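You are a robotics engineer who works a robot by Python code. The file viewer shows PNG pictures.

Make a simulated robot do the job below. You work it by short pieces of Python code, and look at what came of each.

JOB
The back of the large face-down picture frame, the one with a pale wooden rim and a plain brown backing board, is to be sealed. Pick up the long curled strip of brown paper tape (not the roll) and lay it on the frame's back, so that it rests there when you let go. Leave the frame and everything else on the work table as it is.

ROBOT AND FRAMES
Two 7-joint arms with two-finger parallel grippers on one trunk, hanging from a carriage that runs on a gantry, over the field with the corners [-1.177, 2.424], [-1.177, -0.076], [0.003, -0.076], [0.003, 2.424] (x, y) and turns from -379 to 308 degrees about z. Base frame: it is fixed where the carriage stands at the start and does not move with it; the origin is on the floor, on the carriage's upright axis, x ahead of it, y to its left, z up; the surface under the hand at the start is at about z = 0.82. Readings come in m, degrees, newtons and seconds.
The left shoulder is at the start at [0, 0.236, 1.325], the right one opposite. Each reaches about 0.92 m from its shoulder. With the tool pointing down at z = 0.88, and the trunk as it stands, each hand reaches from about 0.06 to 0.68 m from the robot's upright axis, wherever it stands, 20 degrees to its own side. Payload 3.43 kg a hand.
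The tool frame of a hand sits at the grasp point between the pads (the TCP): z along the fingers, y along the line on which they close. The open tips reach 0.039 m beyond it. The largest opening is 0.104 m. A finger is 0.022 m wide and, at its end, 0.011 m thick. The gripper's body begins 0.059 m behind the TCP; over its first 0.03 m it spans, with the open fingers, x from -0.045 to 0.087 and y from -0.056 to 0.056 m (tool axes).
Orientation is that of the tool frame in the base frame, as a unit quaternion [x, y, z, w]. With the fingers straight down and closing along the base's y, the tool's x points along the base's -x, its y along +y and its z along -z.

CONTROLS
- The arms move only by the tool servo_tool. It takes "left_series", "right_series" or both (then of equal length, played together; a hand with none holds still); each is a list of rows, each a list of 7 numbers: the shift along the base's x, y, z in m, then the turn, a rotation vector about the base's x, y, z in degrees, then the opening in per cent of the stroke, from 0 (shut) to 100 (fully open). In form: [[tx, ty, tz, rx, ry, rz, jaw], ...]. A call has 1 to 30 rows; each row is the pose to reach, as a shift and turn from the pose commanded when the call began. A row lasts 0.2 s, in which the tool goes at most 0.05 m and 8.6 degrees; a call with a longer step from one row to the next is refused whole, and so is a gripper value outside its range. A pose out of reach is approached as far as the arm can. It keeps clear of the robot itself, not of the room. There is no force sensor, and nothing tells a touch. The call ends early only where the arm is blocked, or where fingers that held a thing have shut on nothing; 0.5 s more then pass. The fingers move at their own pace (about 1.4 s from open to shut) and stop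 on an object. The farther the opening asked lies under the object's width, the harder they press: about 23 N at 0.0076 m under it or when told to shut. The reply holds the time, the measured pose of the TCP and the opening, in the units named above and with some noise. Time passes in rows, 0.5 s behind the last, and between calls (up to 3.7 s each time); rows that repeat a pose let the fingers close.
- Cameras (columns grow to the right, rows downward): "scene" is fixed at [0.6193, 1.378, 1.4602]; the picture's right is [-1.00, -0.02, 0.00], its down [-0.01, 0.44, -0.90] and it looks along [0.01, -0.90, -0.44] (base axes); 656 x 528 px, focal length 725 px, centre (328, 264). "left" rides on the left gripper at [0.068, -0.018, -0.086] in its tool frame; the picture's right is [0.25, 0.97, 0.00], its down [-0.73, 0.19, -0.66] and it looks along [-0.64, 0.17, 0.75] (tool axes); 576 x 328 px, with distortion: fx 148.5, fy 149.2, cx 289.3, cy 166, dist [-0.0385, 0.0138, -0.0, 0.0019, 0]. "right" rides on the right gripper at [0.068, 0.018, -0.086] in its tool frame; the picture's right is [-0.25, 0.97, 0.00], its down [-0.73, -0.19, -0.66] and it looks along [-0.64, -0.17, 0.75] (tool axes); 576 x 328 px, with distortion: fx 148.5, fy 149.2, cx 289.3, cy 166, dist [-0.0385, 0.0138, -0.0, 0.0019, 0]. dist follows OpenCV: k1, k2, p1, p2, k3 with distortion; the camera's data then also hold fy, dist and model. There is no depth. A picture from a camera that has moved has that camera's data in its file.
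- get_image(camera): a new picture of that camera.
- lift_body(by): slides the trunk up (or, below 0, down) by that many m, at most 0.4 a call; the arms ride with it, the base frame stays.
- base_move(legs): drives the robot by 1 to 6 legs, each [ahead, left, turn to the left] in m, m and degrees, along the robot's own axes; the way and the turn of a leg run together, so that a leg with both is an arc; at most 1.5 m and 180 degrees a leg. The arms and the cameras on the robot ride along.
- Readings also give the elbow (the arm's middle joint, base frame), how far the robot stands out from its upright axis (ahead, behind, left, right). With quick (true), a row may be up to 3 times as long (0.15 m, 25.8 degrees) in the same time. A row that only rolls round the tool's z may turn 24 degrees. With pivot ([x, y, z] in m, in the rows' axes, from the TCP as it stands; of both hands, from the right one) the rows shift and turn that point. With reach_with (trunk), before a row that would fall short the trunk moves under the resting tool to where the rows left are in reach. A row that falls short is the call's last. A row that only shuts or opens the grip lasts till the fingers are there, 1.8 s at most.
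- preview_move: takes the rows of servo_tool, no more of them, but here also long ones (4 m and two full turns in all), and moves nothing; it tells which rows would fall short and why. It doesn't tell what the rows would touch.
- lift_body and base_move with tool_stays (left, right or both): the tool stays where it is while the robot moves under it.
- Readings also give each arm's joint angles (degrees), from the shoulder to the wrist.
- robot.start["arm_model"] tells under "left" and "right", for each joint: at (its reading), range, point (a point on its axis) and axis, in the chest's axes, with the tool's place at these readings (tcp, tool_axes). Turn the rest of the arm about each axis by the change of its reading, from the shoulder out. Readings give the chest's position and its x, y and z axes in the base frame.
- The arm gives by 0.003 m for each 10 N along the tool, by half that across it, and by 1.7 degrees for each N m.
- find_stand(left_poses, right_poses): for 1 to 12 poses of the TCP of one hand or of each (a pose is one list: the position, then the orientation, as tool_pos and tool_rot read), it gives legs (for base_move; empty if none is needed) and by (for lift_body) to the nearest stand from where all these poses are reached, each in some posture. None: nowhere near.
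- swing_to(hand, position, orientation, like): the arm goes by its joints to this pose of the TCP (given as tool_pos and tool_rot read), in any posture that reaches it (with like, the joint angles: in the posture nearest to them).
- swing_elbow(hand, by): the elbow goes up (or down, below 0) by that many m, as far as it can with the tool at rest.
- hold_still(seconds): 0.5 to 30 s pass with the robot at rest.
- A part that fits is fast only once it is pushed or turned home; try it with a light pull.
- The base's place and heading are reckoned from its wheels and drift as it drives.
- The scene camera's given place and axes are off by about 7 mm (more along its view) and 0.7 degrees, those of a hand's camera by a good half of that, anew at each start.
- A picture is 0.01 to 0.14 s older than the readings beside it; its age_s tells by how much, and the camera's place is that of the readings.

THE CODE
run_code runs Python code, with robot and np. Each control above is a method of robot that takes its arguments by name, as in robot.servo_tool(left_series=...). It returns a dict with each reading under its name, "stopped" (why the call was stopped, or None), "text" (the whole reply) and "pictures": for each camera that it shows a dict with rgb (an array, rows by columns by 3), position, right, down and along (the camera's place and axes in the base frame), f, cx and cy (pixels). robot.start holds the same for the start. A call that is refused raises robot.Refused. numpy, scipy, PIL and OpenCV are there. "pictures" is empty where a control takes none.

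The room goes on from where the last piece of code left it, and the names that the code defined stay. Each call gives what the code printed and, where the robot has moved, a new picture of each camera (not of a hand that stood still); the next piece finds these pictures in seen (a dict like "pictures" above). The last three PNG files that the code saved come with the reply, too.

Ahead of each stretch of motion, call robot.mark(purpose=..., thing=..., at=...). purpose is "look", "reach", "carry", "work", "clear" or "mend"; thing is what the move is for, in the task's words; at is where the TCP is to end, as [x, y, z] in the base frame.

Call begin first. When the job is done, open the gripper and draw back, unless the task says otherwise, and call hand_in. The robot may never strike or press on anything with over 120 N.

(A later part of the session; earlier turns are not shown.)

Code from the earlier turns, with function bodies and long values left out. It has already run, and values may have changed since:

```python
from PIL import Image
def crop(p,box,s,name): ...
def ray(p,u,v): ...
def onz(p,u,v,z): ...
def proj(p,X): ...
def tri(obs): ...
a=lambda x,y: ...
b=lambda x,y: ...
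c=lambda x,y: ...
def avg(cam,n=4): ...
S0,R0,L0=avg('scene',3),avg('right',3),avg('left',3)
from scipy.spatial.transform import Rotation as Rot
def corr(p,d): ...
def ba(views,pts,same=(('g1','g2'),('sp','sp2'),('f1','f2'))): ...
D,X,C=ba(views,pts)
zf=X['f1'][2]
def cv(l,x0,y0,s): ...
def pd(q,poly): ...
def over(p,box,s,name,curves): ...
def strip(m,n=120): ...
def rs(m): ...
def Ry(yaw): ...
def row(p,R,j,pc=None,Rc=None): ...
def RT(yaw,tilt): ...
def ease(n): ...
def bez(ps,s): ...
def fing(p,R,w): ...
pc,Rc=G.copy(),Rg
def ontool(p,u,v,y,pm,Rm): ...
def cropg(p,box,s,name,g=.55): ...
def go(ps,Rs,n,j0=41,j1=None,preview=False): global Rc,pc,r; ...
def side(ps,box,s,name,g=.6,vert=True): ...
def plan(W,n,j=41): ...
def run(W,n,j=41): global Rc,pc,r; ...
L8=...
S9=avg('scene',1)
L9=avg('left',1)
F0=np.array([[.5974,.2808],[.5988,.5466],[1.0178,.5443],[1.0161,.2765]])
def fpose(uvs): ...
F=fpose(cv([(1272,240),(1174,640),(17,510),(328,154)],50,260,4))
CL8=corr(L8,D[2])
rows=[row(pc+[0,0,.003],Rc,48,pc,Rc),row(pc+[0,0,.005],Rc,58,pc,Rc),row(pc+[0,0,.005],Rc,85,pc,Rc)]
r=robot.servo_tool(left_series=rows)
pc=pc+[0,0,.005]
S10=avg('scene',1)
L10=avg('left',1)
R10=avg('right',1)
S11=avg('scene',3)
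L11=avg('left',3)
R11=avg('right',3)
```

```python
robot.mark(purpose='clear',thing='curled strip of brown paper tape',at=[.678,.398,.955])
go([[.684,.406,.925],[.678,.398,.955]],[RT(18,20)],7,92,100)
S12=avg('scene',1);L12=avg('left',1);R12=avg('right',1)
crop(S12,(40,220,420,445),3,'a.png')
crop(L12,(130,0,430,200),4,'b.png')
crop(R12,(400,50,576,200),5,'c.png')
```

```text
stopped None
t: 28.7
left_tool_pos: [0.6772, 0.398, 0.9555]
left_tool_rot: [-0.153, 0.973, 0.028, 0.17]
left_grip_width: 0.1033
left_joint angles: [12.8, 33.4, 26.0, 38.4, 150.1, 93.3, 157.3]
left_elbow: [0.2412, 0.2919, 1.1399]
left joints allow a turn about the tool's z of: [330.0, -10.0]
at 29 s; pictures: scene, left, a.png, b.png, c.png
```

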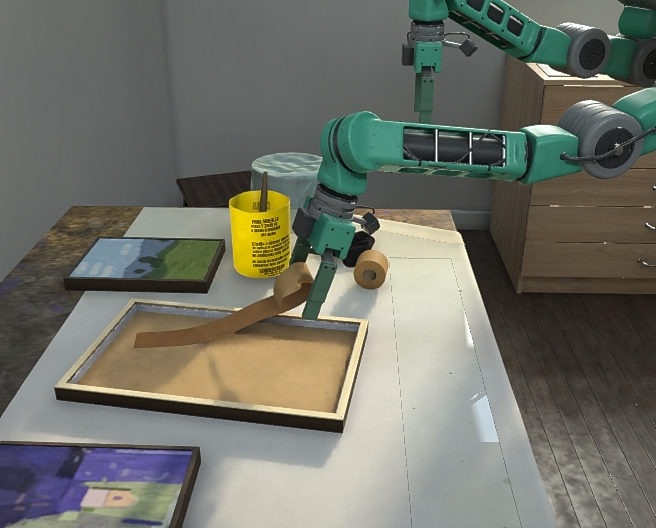

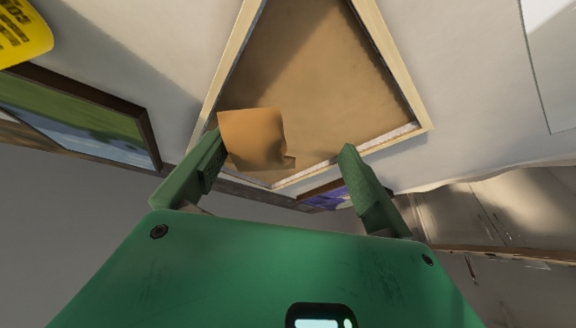

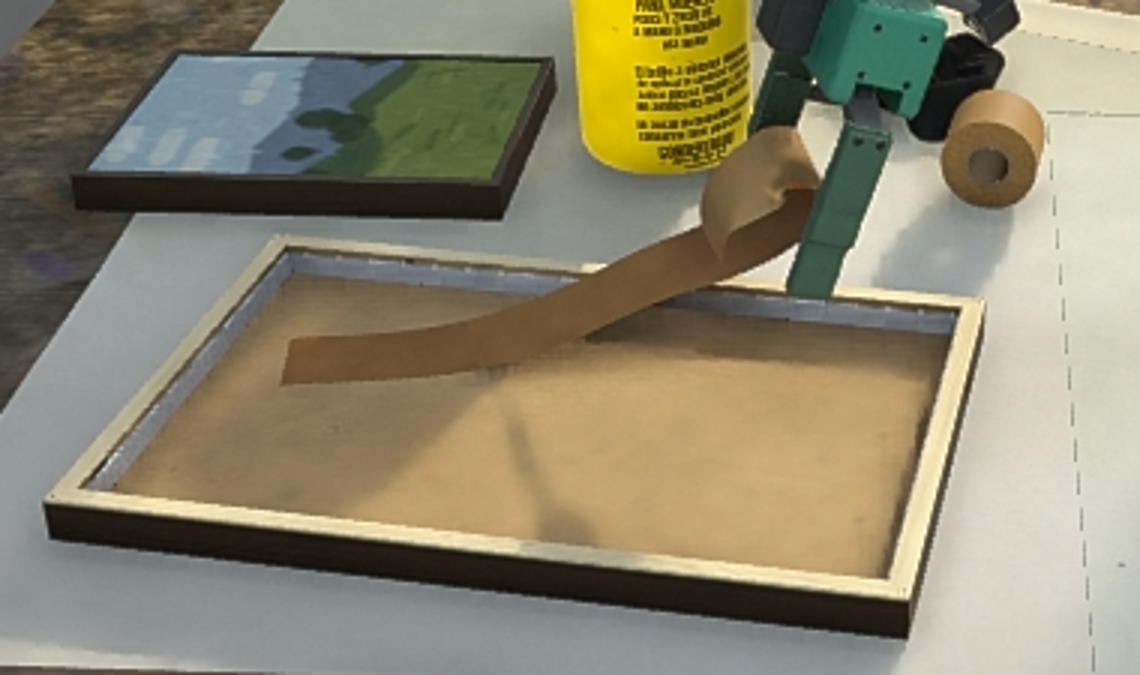

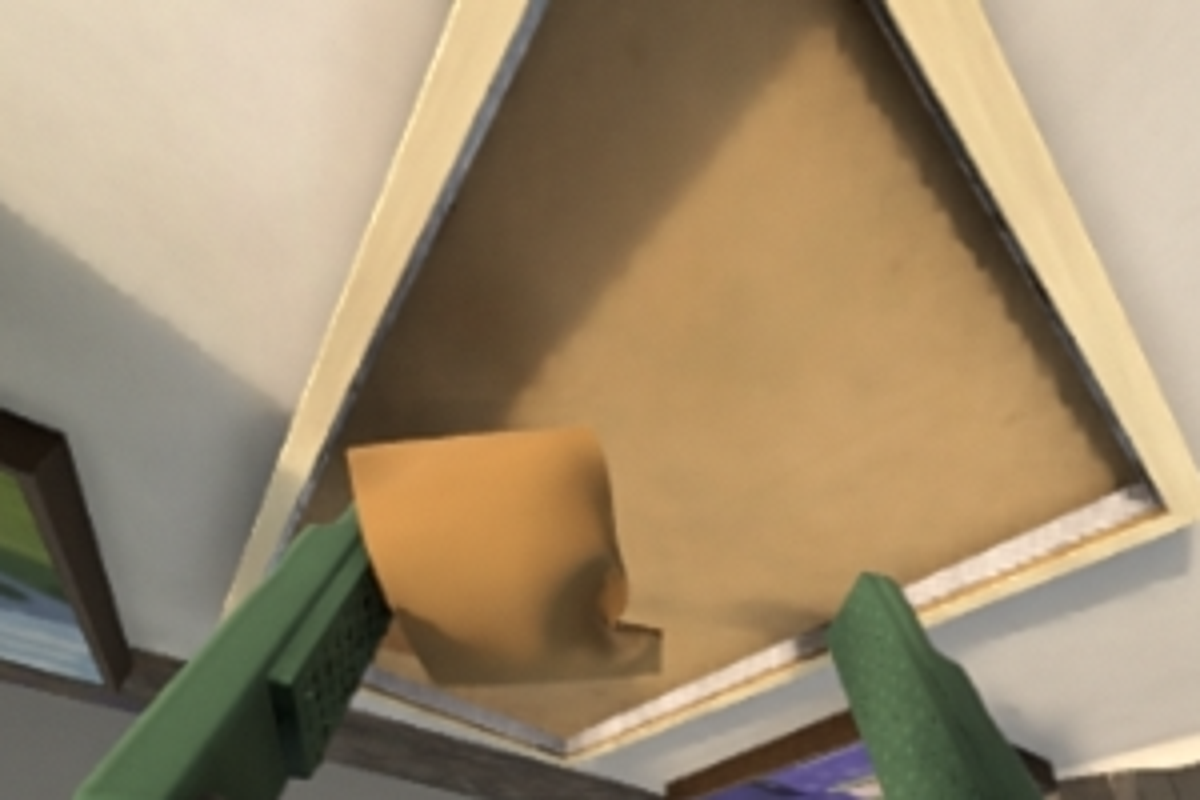

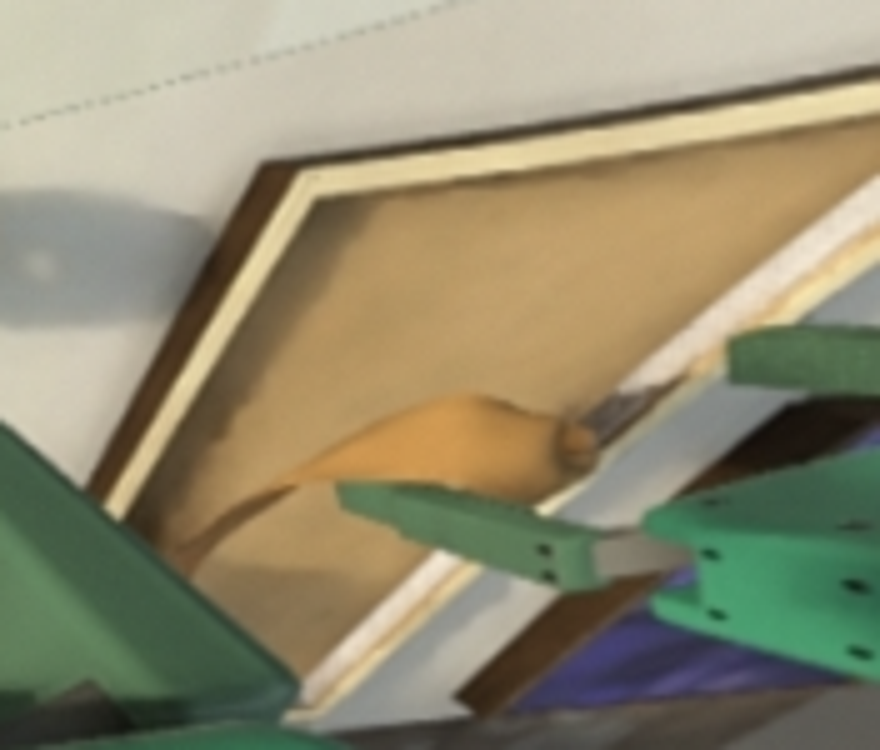

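```python
S13=avg('scene',3);L13=avg('left',3);R13=avg('right',3)
cropg(L13,(190,100,310,200),10,'a.png',.7)
cropg(R13,(435,120,525,175),13,'c.png',.8)
d=np.abs(S13['rgb'].astype(float)*S0['rgb'][:100,:200].mean()/S13['rgb'][:100,:200].mean()-S0['rgb'].astype(float))
Image.fromarray(np.clip(d*4,0,255).astype(np.uint8)).crop((0,140,580,528)).resize((1160,776)).save('b.png')
```

```text
at 29 s; pictures: a.png, c.png, b.png
```

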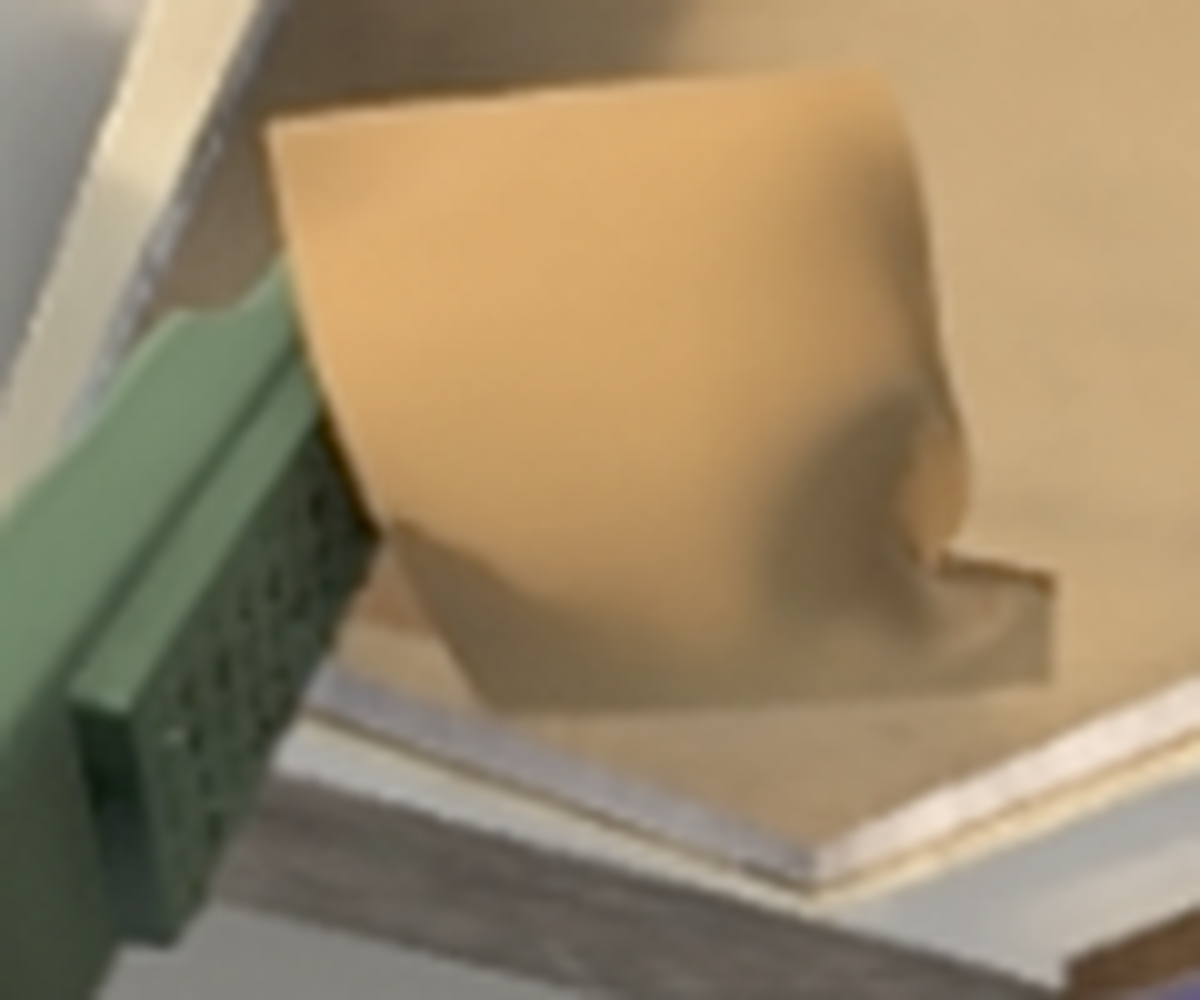

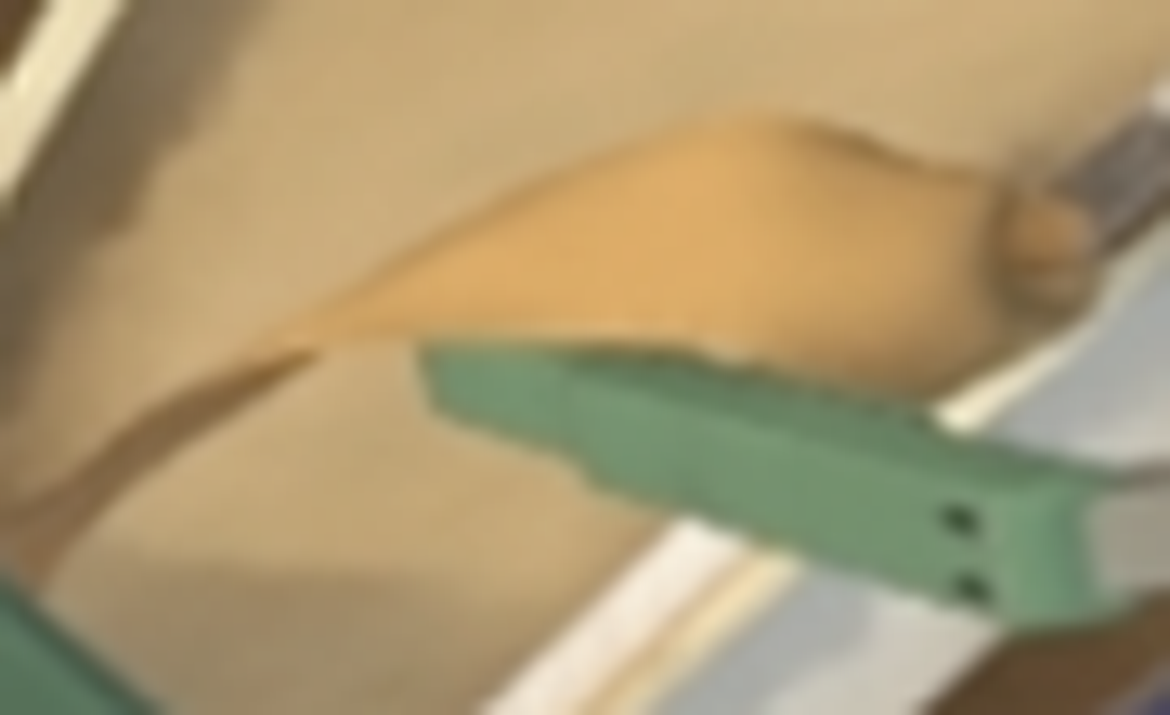

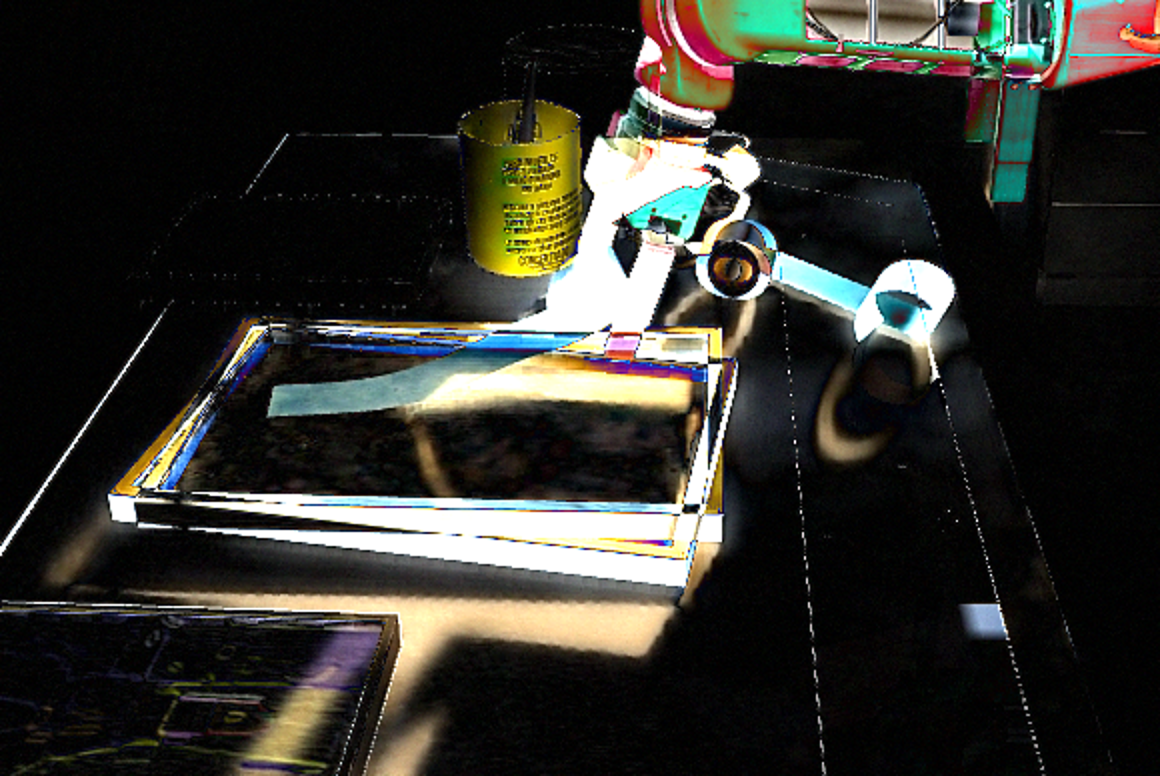

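```python
CL13=corr(L13,D[2]); pm=np.array(r['left_tool_pos']);Rm=Rot.from_quat(r['left_tool_rot'])
for n,uv in dict(e0=(270,125),e1=(300,330),e2=(325,400),e3=(380,535),e4=(495,712),padnear=(128,712),padfar=(172,940)).items(): print(n,*ontool(CL13,190+uv[0]/10,100+uv[1]/10,-.0517,pm,Rm))
eR=cv([(300,345),(420,340),(560,343),(700,352),(800,380),(930,402)],435,120,13)
eR=np.stack([np.interp(np.linspace(0,5,200),range(6),eR[:,i]) for i in (0,1)],1)
for uv in [(270,125),(288,250),(300,330),(325,400),(380,535),(430,620)]:
    T=[tri([(CL13,190+uv[0]/10,100+uv[1]/10),(C['R'],*q)]) for q in eR]
    i=int(np.argmin([t[1][0] for t in T])); print(uv,i,Rm.inv().apply(T[i][0]-pm),T[i][0],T[i][1][0])
for uv in [(795,127),(750,140),(705,185),(701,225)]: print('A scene',uv,*ontool(C['S'],40+uv[0]/3,220+uv[1]/3,-.05,pm,Rm))
cropg(S13,(255,240,345,325),12,'b.png',.75)
```

```text
e0 [ 0.028  -0.0517  0.0005] [0.6682 0.3408 0.9454]
e1 [ 0.0123 -0.0517  0.0036] [0.6833 0.3457 0.9478]
e2 [ 0.0041 -0.0517  0.0078] [0.692  0.3485 0.9467]
e3 [-0.0176 -0.0517  0.0199] [0.7153 0.356  0.9427]
e4 [-0.0877 -0.0517  0.07  ] [0.7942 0.3815 0.9193]
padnear [ 0.0037 -0.0517 -0.0254] [0.6816 0.345  0.978 ]
padfar [-0.0179 -0.0517 -0.025 ] [0.701  0.3513 0.9849]
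(270, 125) 0 [ 0.0026 -0.0712  0.0502] [0.7129 0.3349 0.9072] 0.0008296432553788956
(288, 250) 59 [ 0.0049 -0.0607  0.0261] [0.6998 0.3416 0.9291] 1.1364547308689587e-05
(300, 330) 89 [ 0.0053 -0.0557  0.0143] [0.6941 0.345  0.9401] 4.142488807405195e-05
(325, 400) 112 [ 0.0045 -0.0515  0.0071] [0.6912 0.3485 0.9472] 2.2752158658699692e-05
(380, 535) 151 [-0.0009 -0.0454 -0.0001] [0.692  0.3551 0.9558] 3.8619604044345586e-05
(430, 620) 175 [-0.0048 -0.0408 -0.0038] [0.6928 0.3602 0.9606] 3.0012587130012384e-06
A scene (795, 127) [ 0.0045 -0.05   -0.0003] [0.6884 0.3491 0.9541]
A scene (750, 140) [-0.017  -0.05    0.0121] [0.7117 0.3566 0.9498]
A scene (705, 185) [-0.0327 -0.05    0.0422] [0.7354 0.3643 0.9267]
A scene (701, 225) [-0.0275 -0.05    0.0654] [0.7382 0.3653 0.9032]
at 29 s; pictures: b.png
```

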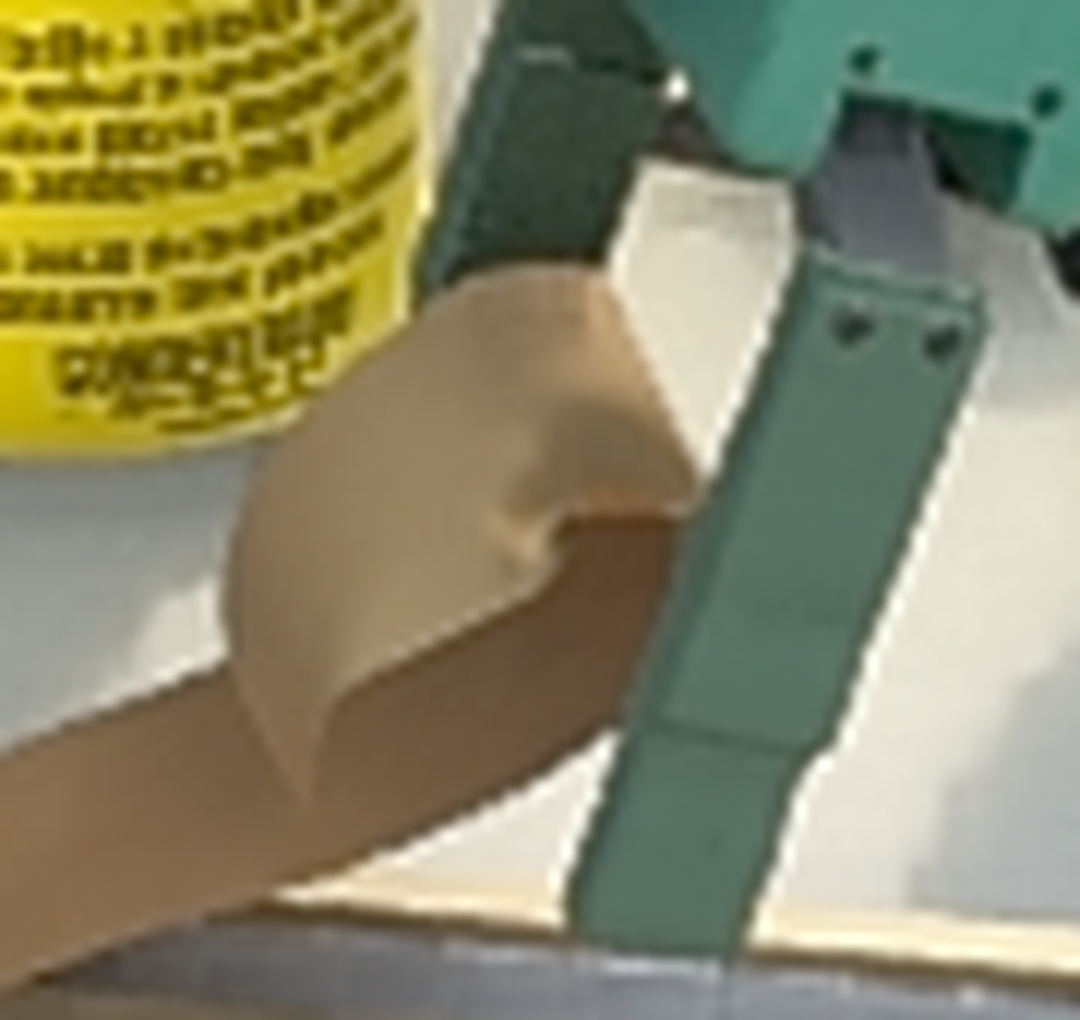

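```python
def fbox(p,R,w):
    out=[]
    for sg in (-1,1):
        y0,y1=sg*w/2,sg*(w/2+.011)
        out.append(np.array(p)+R.apply([[.011,y0,-.025],[.011,y0,.039],[-.011,y0,.039],[-.011,y0,-.025],[-.011,y0,.039],[-.011,y1,.039],[-.011,y1,.02],[-.011,y1,.039],[.011,y1,.039],[.011,y1,.02],[.011,y1,.039],[.011,y0,.039]]))
    return out
def ring(F,z,inset=0):
    c=F.mean(0); ex=(F[3]-F[0]+F[2]-F[1])/2; ey=(F[1]-F[0]+F[2]-F[3])/2
    a=np.linalg.norm(ex);b=np.linalg.norm(ey); ex/=a;ey/=b
    Q=[c+i*(a/2-inset)*ex+j*(b/2-inset)*ey for i,j in [(-1,-1),(-1,1),(1,1),(1,-1),(-1,-1)]]
    Q=np.vstack([np.linspace(p,q,20) for p,q in zip(Q[:-1],Q[1:])]); return np.c_[Q,np.full(len(Q),z)]
cs=fbox(pm,Rm,.1033)+[ring(F,zf),ring(F,.825,.016)]
over(C['S'],(255,240,380,345),9,'a.png',cs)
over(C['R'],(410,60,576,180),7,'b.png',cs)
over(CL13,(140,0,450,215),4,'c.png',fbox(pm,Rm,.1033)+[ring(F,zf)[24:77],ring(F,.825,.016)[24:77]])
print('tail',onz(C['S'],40+291/3,220+339/3,.826),onz(C['S'],40+281/3,220+386/3,.826))
```

```text
tail [0.968  0.3626 0.826 ] [0.9606 0.4099 0.826 ]
at 29 s; pictures: a.png, b.png, c.png
```

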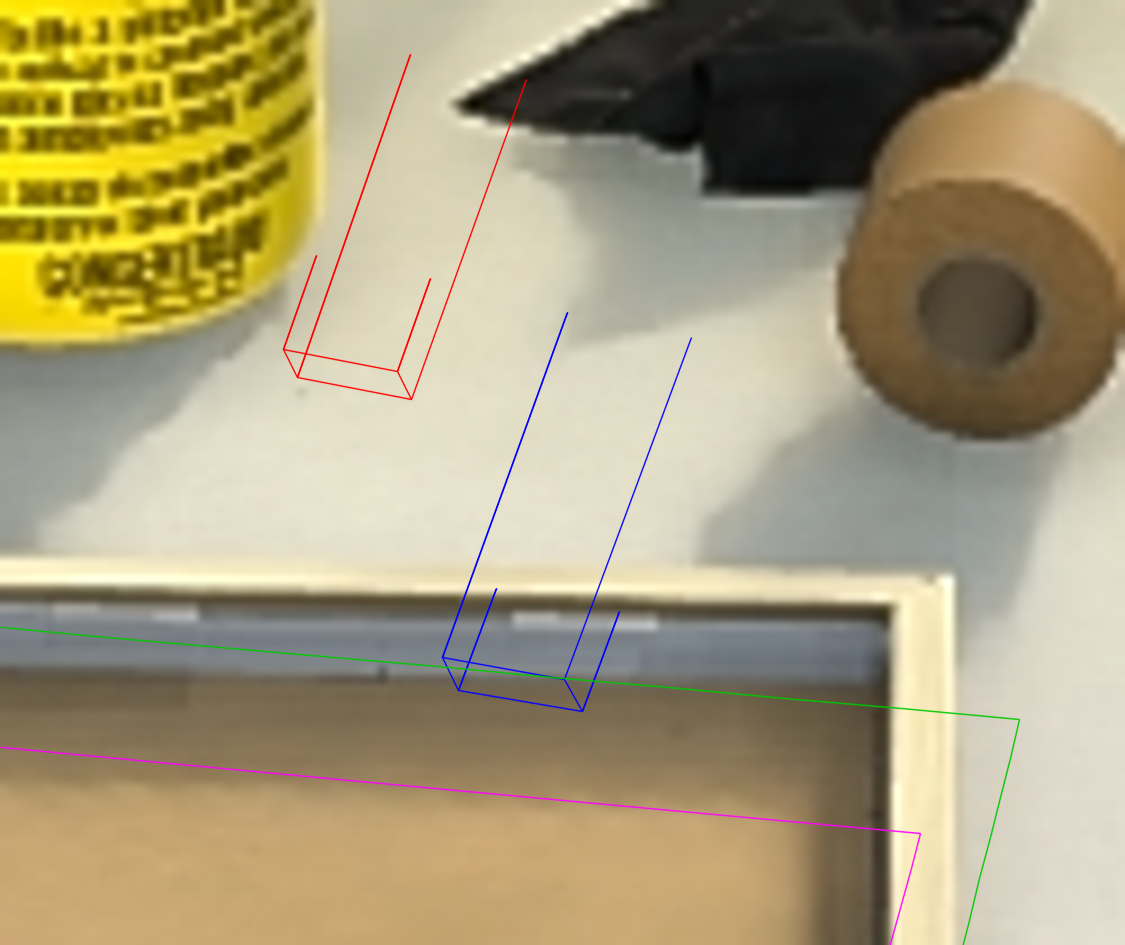

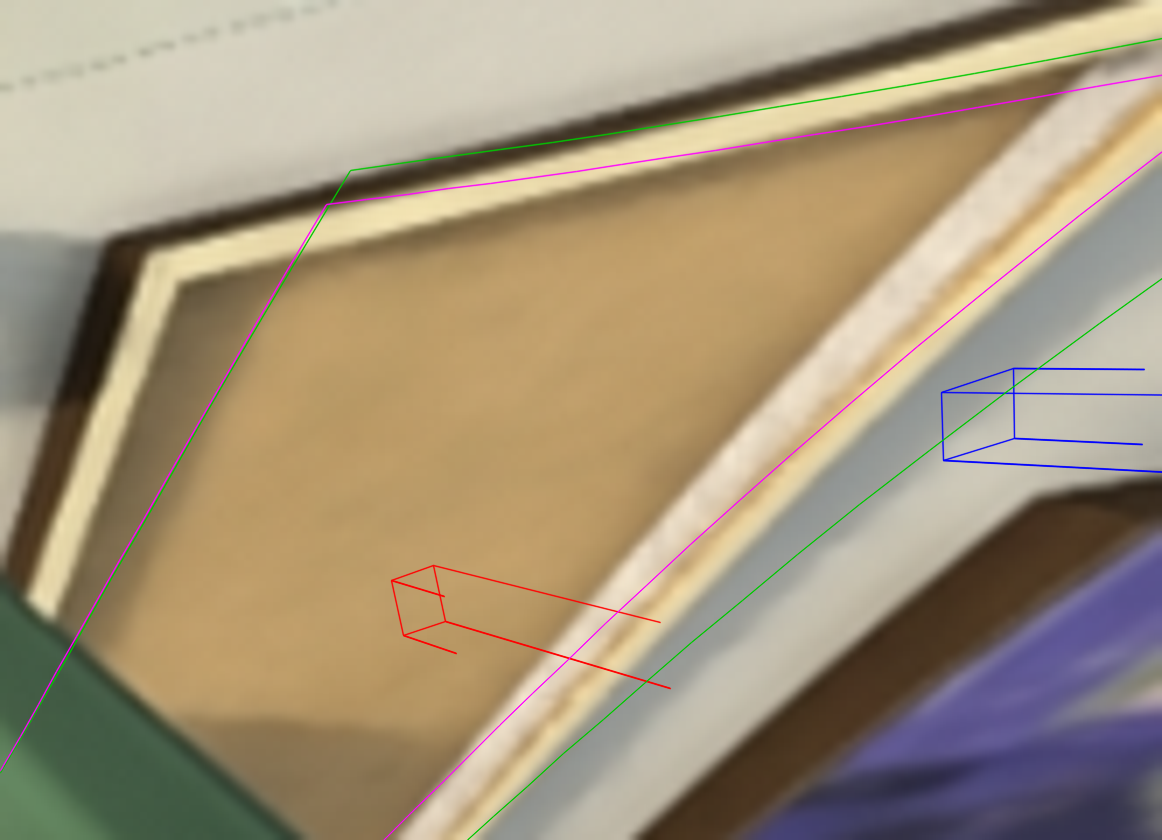

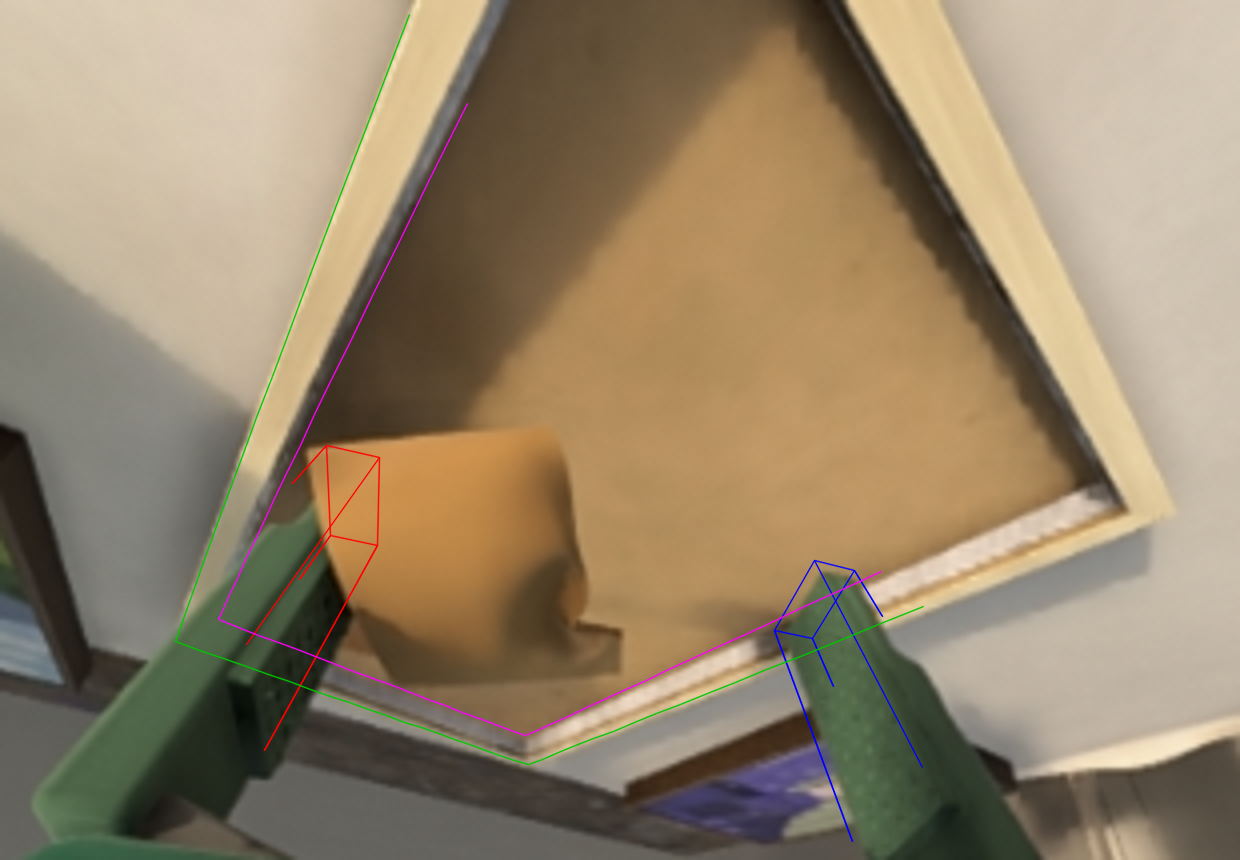

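```python
over(corr(S13,D[0]),(255,240,380,345),9,'a.png',cs)
over(corr(R13,D[1]),(410,60,576,180),7,'b.png',cs)
print(R13['position'],R0['position'],R13['along'],R0['along'])
```

```text
[ 0.4063 -0.0198  1.2115] [ 0.4063 -0.0198  1.2115] [ 0.6361 -0.1679 -0.7531] [ 0.636  -0.1679 -0.7532]
at 29 s; pictures: a.png, b.png
```

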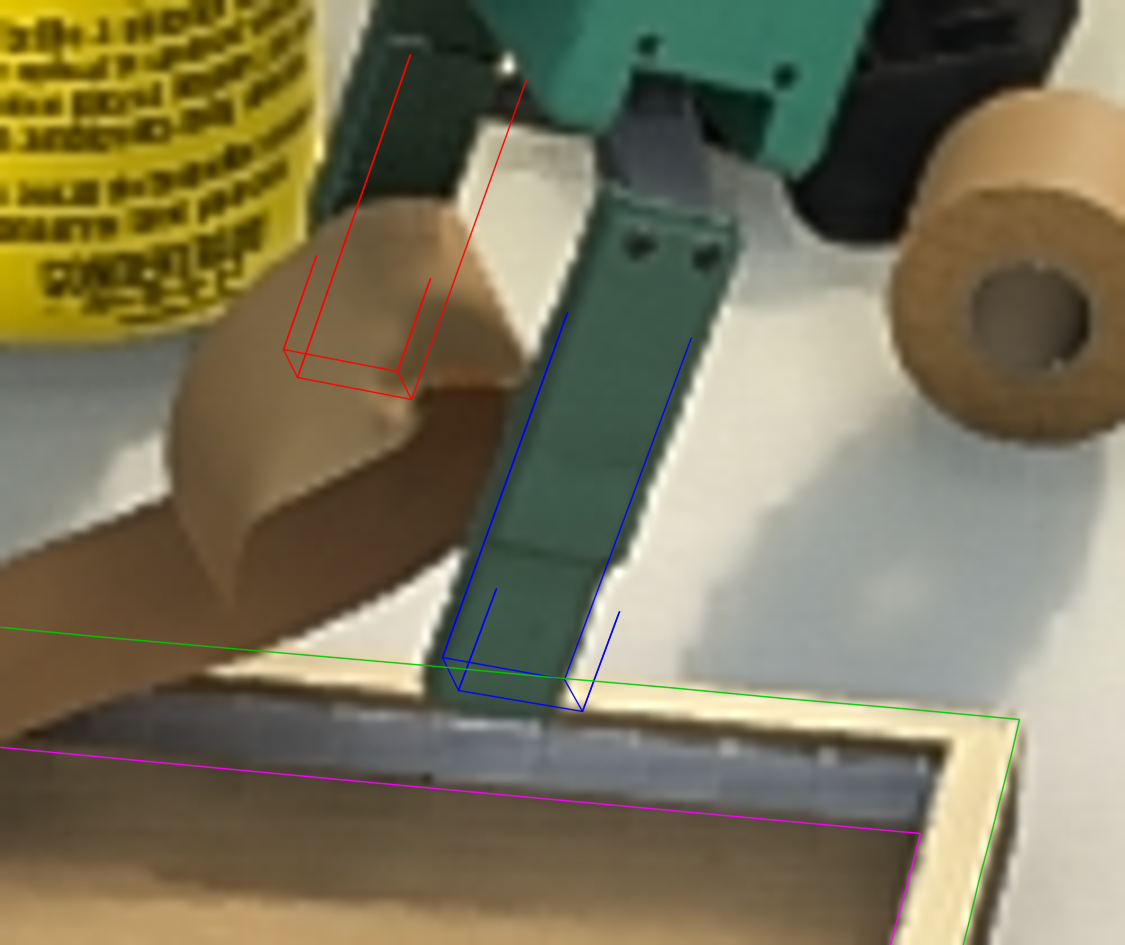

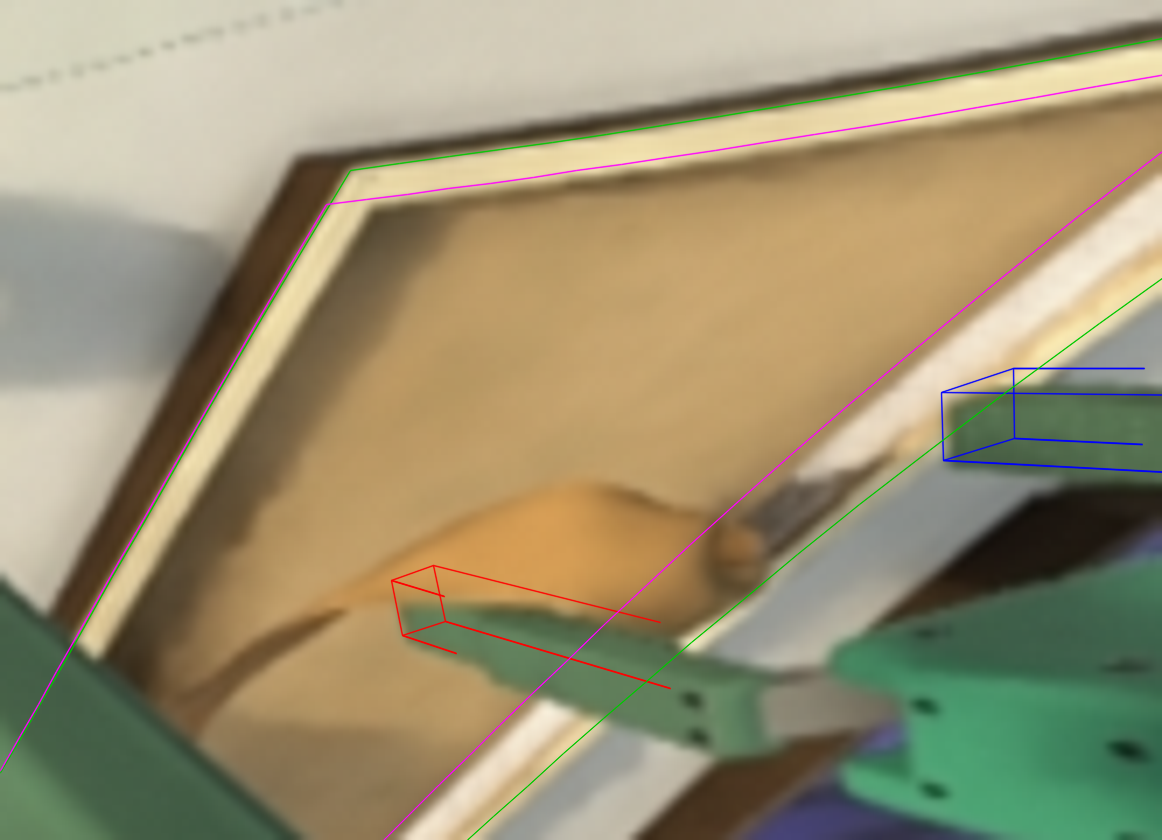

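```python
W=[[*pc,18,20],[.675,.417,.925,12,25],[.673,.420,.888,8,28]]
t=robot.preview_move(left_series=plan(W,9,100)+[row([.670,.366,.887],RT(8,28),100,pc,Rc),row([.66,.36,.96],RT(8,28),100,pc,Rc)])['text'];print(t)
if 'every row' in t:
    robot.mark(purpose='mend',thing='curled strip of brown paper tape',at=[.670,.366,.887])
    run(W,9,100)
    S14=avg('scene',1);L14=avg('left',1);R14=avg('right',1)
    crop(S14,(40,260,380,445),4,'a.png')
    crop(L14,(130,0,430,200),4,'b.png')
    crop(R14,(400,50,576,200),5,'c.png')
```

```text
every row is in reach
stopped None
t: 31.1
left_tool_pos: [0.6752, 0.4212, 0.8877]
left_tool_rot: [-0.066, 0.968, 0.017, 0.24]
left_grip_width: 0.1033
left_joint angles: [16.5, 28.0, 21.2, 41.8, 163.5, 74.7, 149.5]
left_elbow: [0.2123, 0.2993, 1.1084]
left joints allow a turn about the tool's z of: [320.0, -20.0]
at 31 s; pictures: scene, left, a.png, b.png, c.png
```

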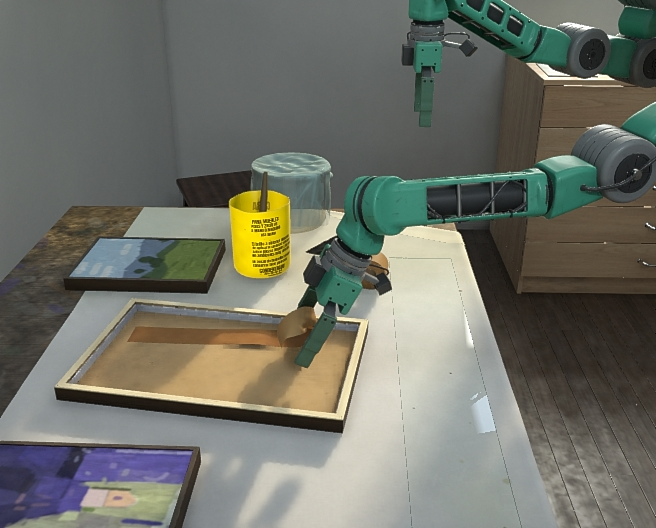

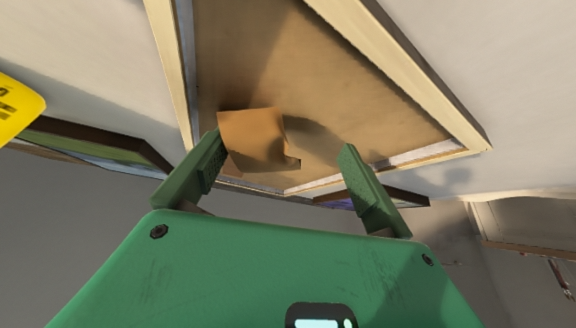

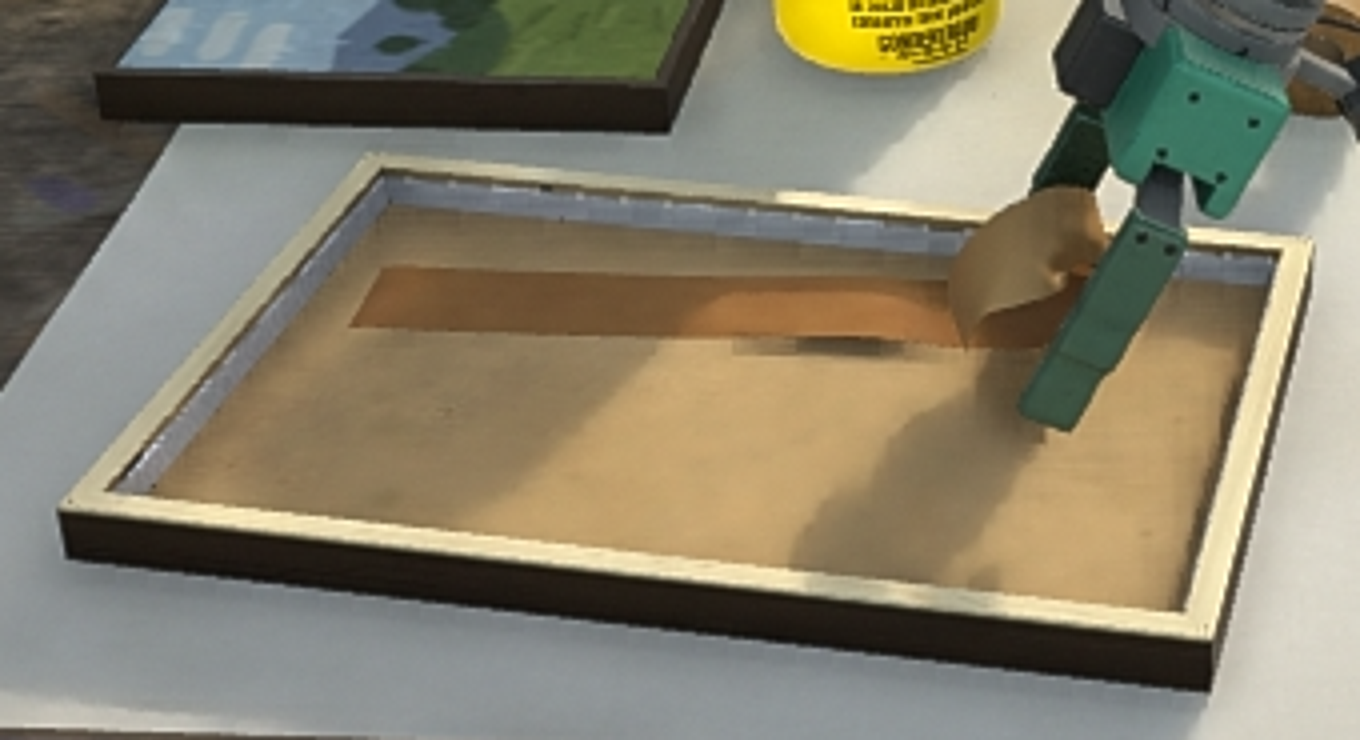

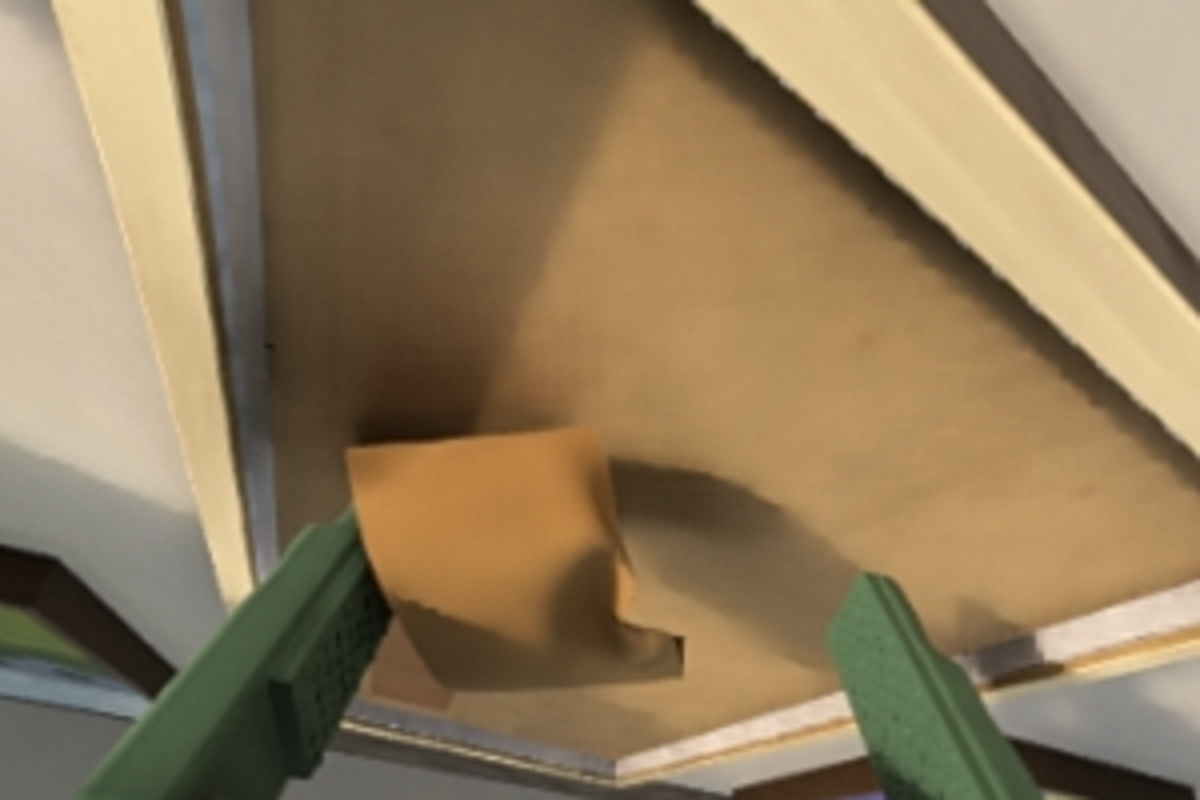

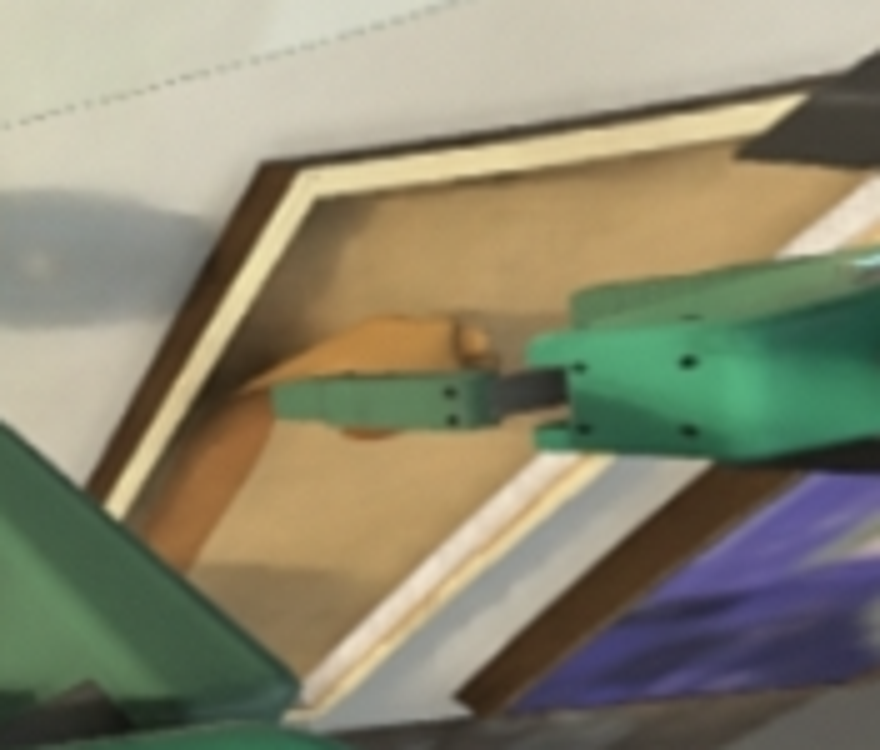

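```python
robot.mark(purpose='mend',thing='curled strip of brown paper tape',at=[.673,.369,.888])
run([[*pc,8,28],[.673,.369,.888,8,28]],10,100)
S15=avg('scene',1);L15=avg('left',1);R15=avg('right',1)
crop(S15,(40,260,380,445),4,'a.png')
crop(L15,(130,0,430,200),4,'b.png')
crop(R15,(400,50,576,200),5,'c.png')
```

```text
stopped None
t: 33.6
left_tool_pos: [0.6751, 0.3686, 0.889]
left_tool_rot: [-0.067, 0.968, 0.017, 0.24]
left_grip_width: 0.1033
left_joint angles: [11.7, 24.0, 23.1, 45.6, 160.3, 76.4, 154.3]
left_elbow: [0.2066, 0.2789, 1.0967]
left joints allow a turn about the tool's z of: [330.0, -10.0]
at 34 s; pictures: scene, left, a.png, b.png, c.png
```

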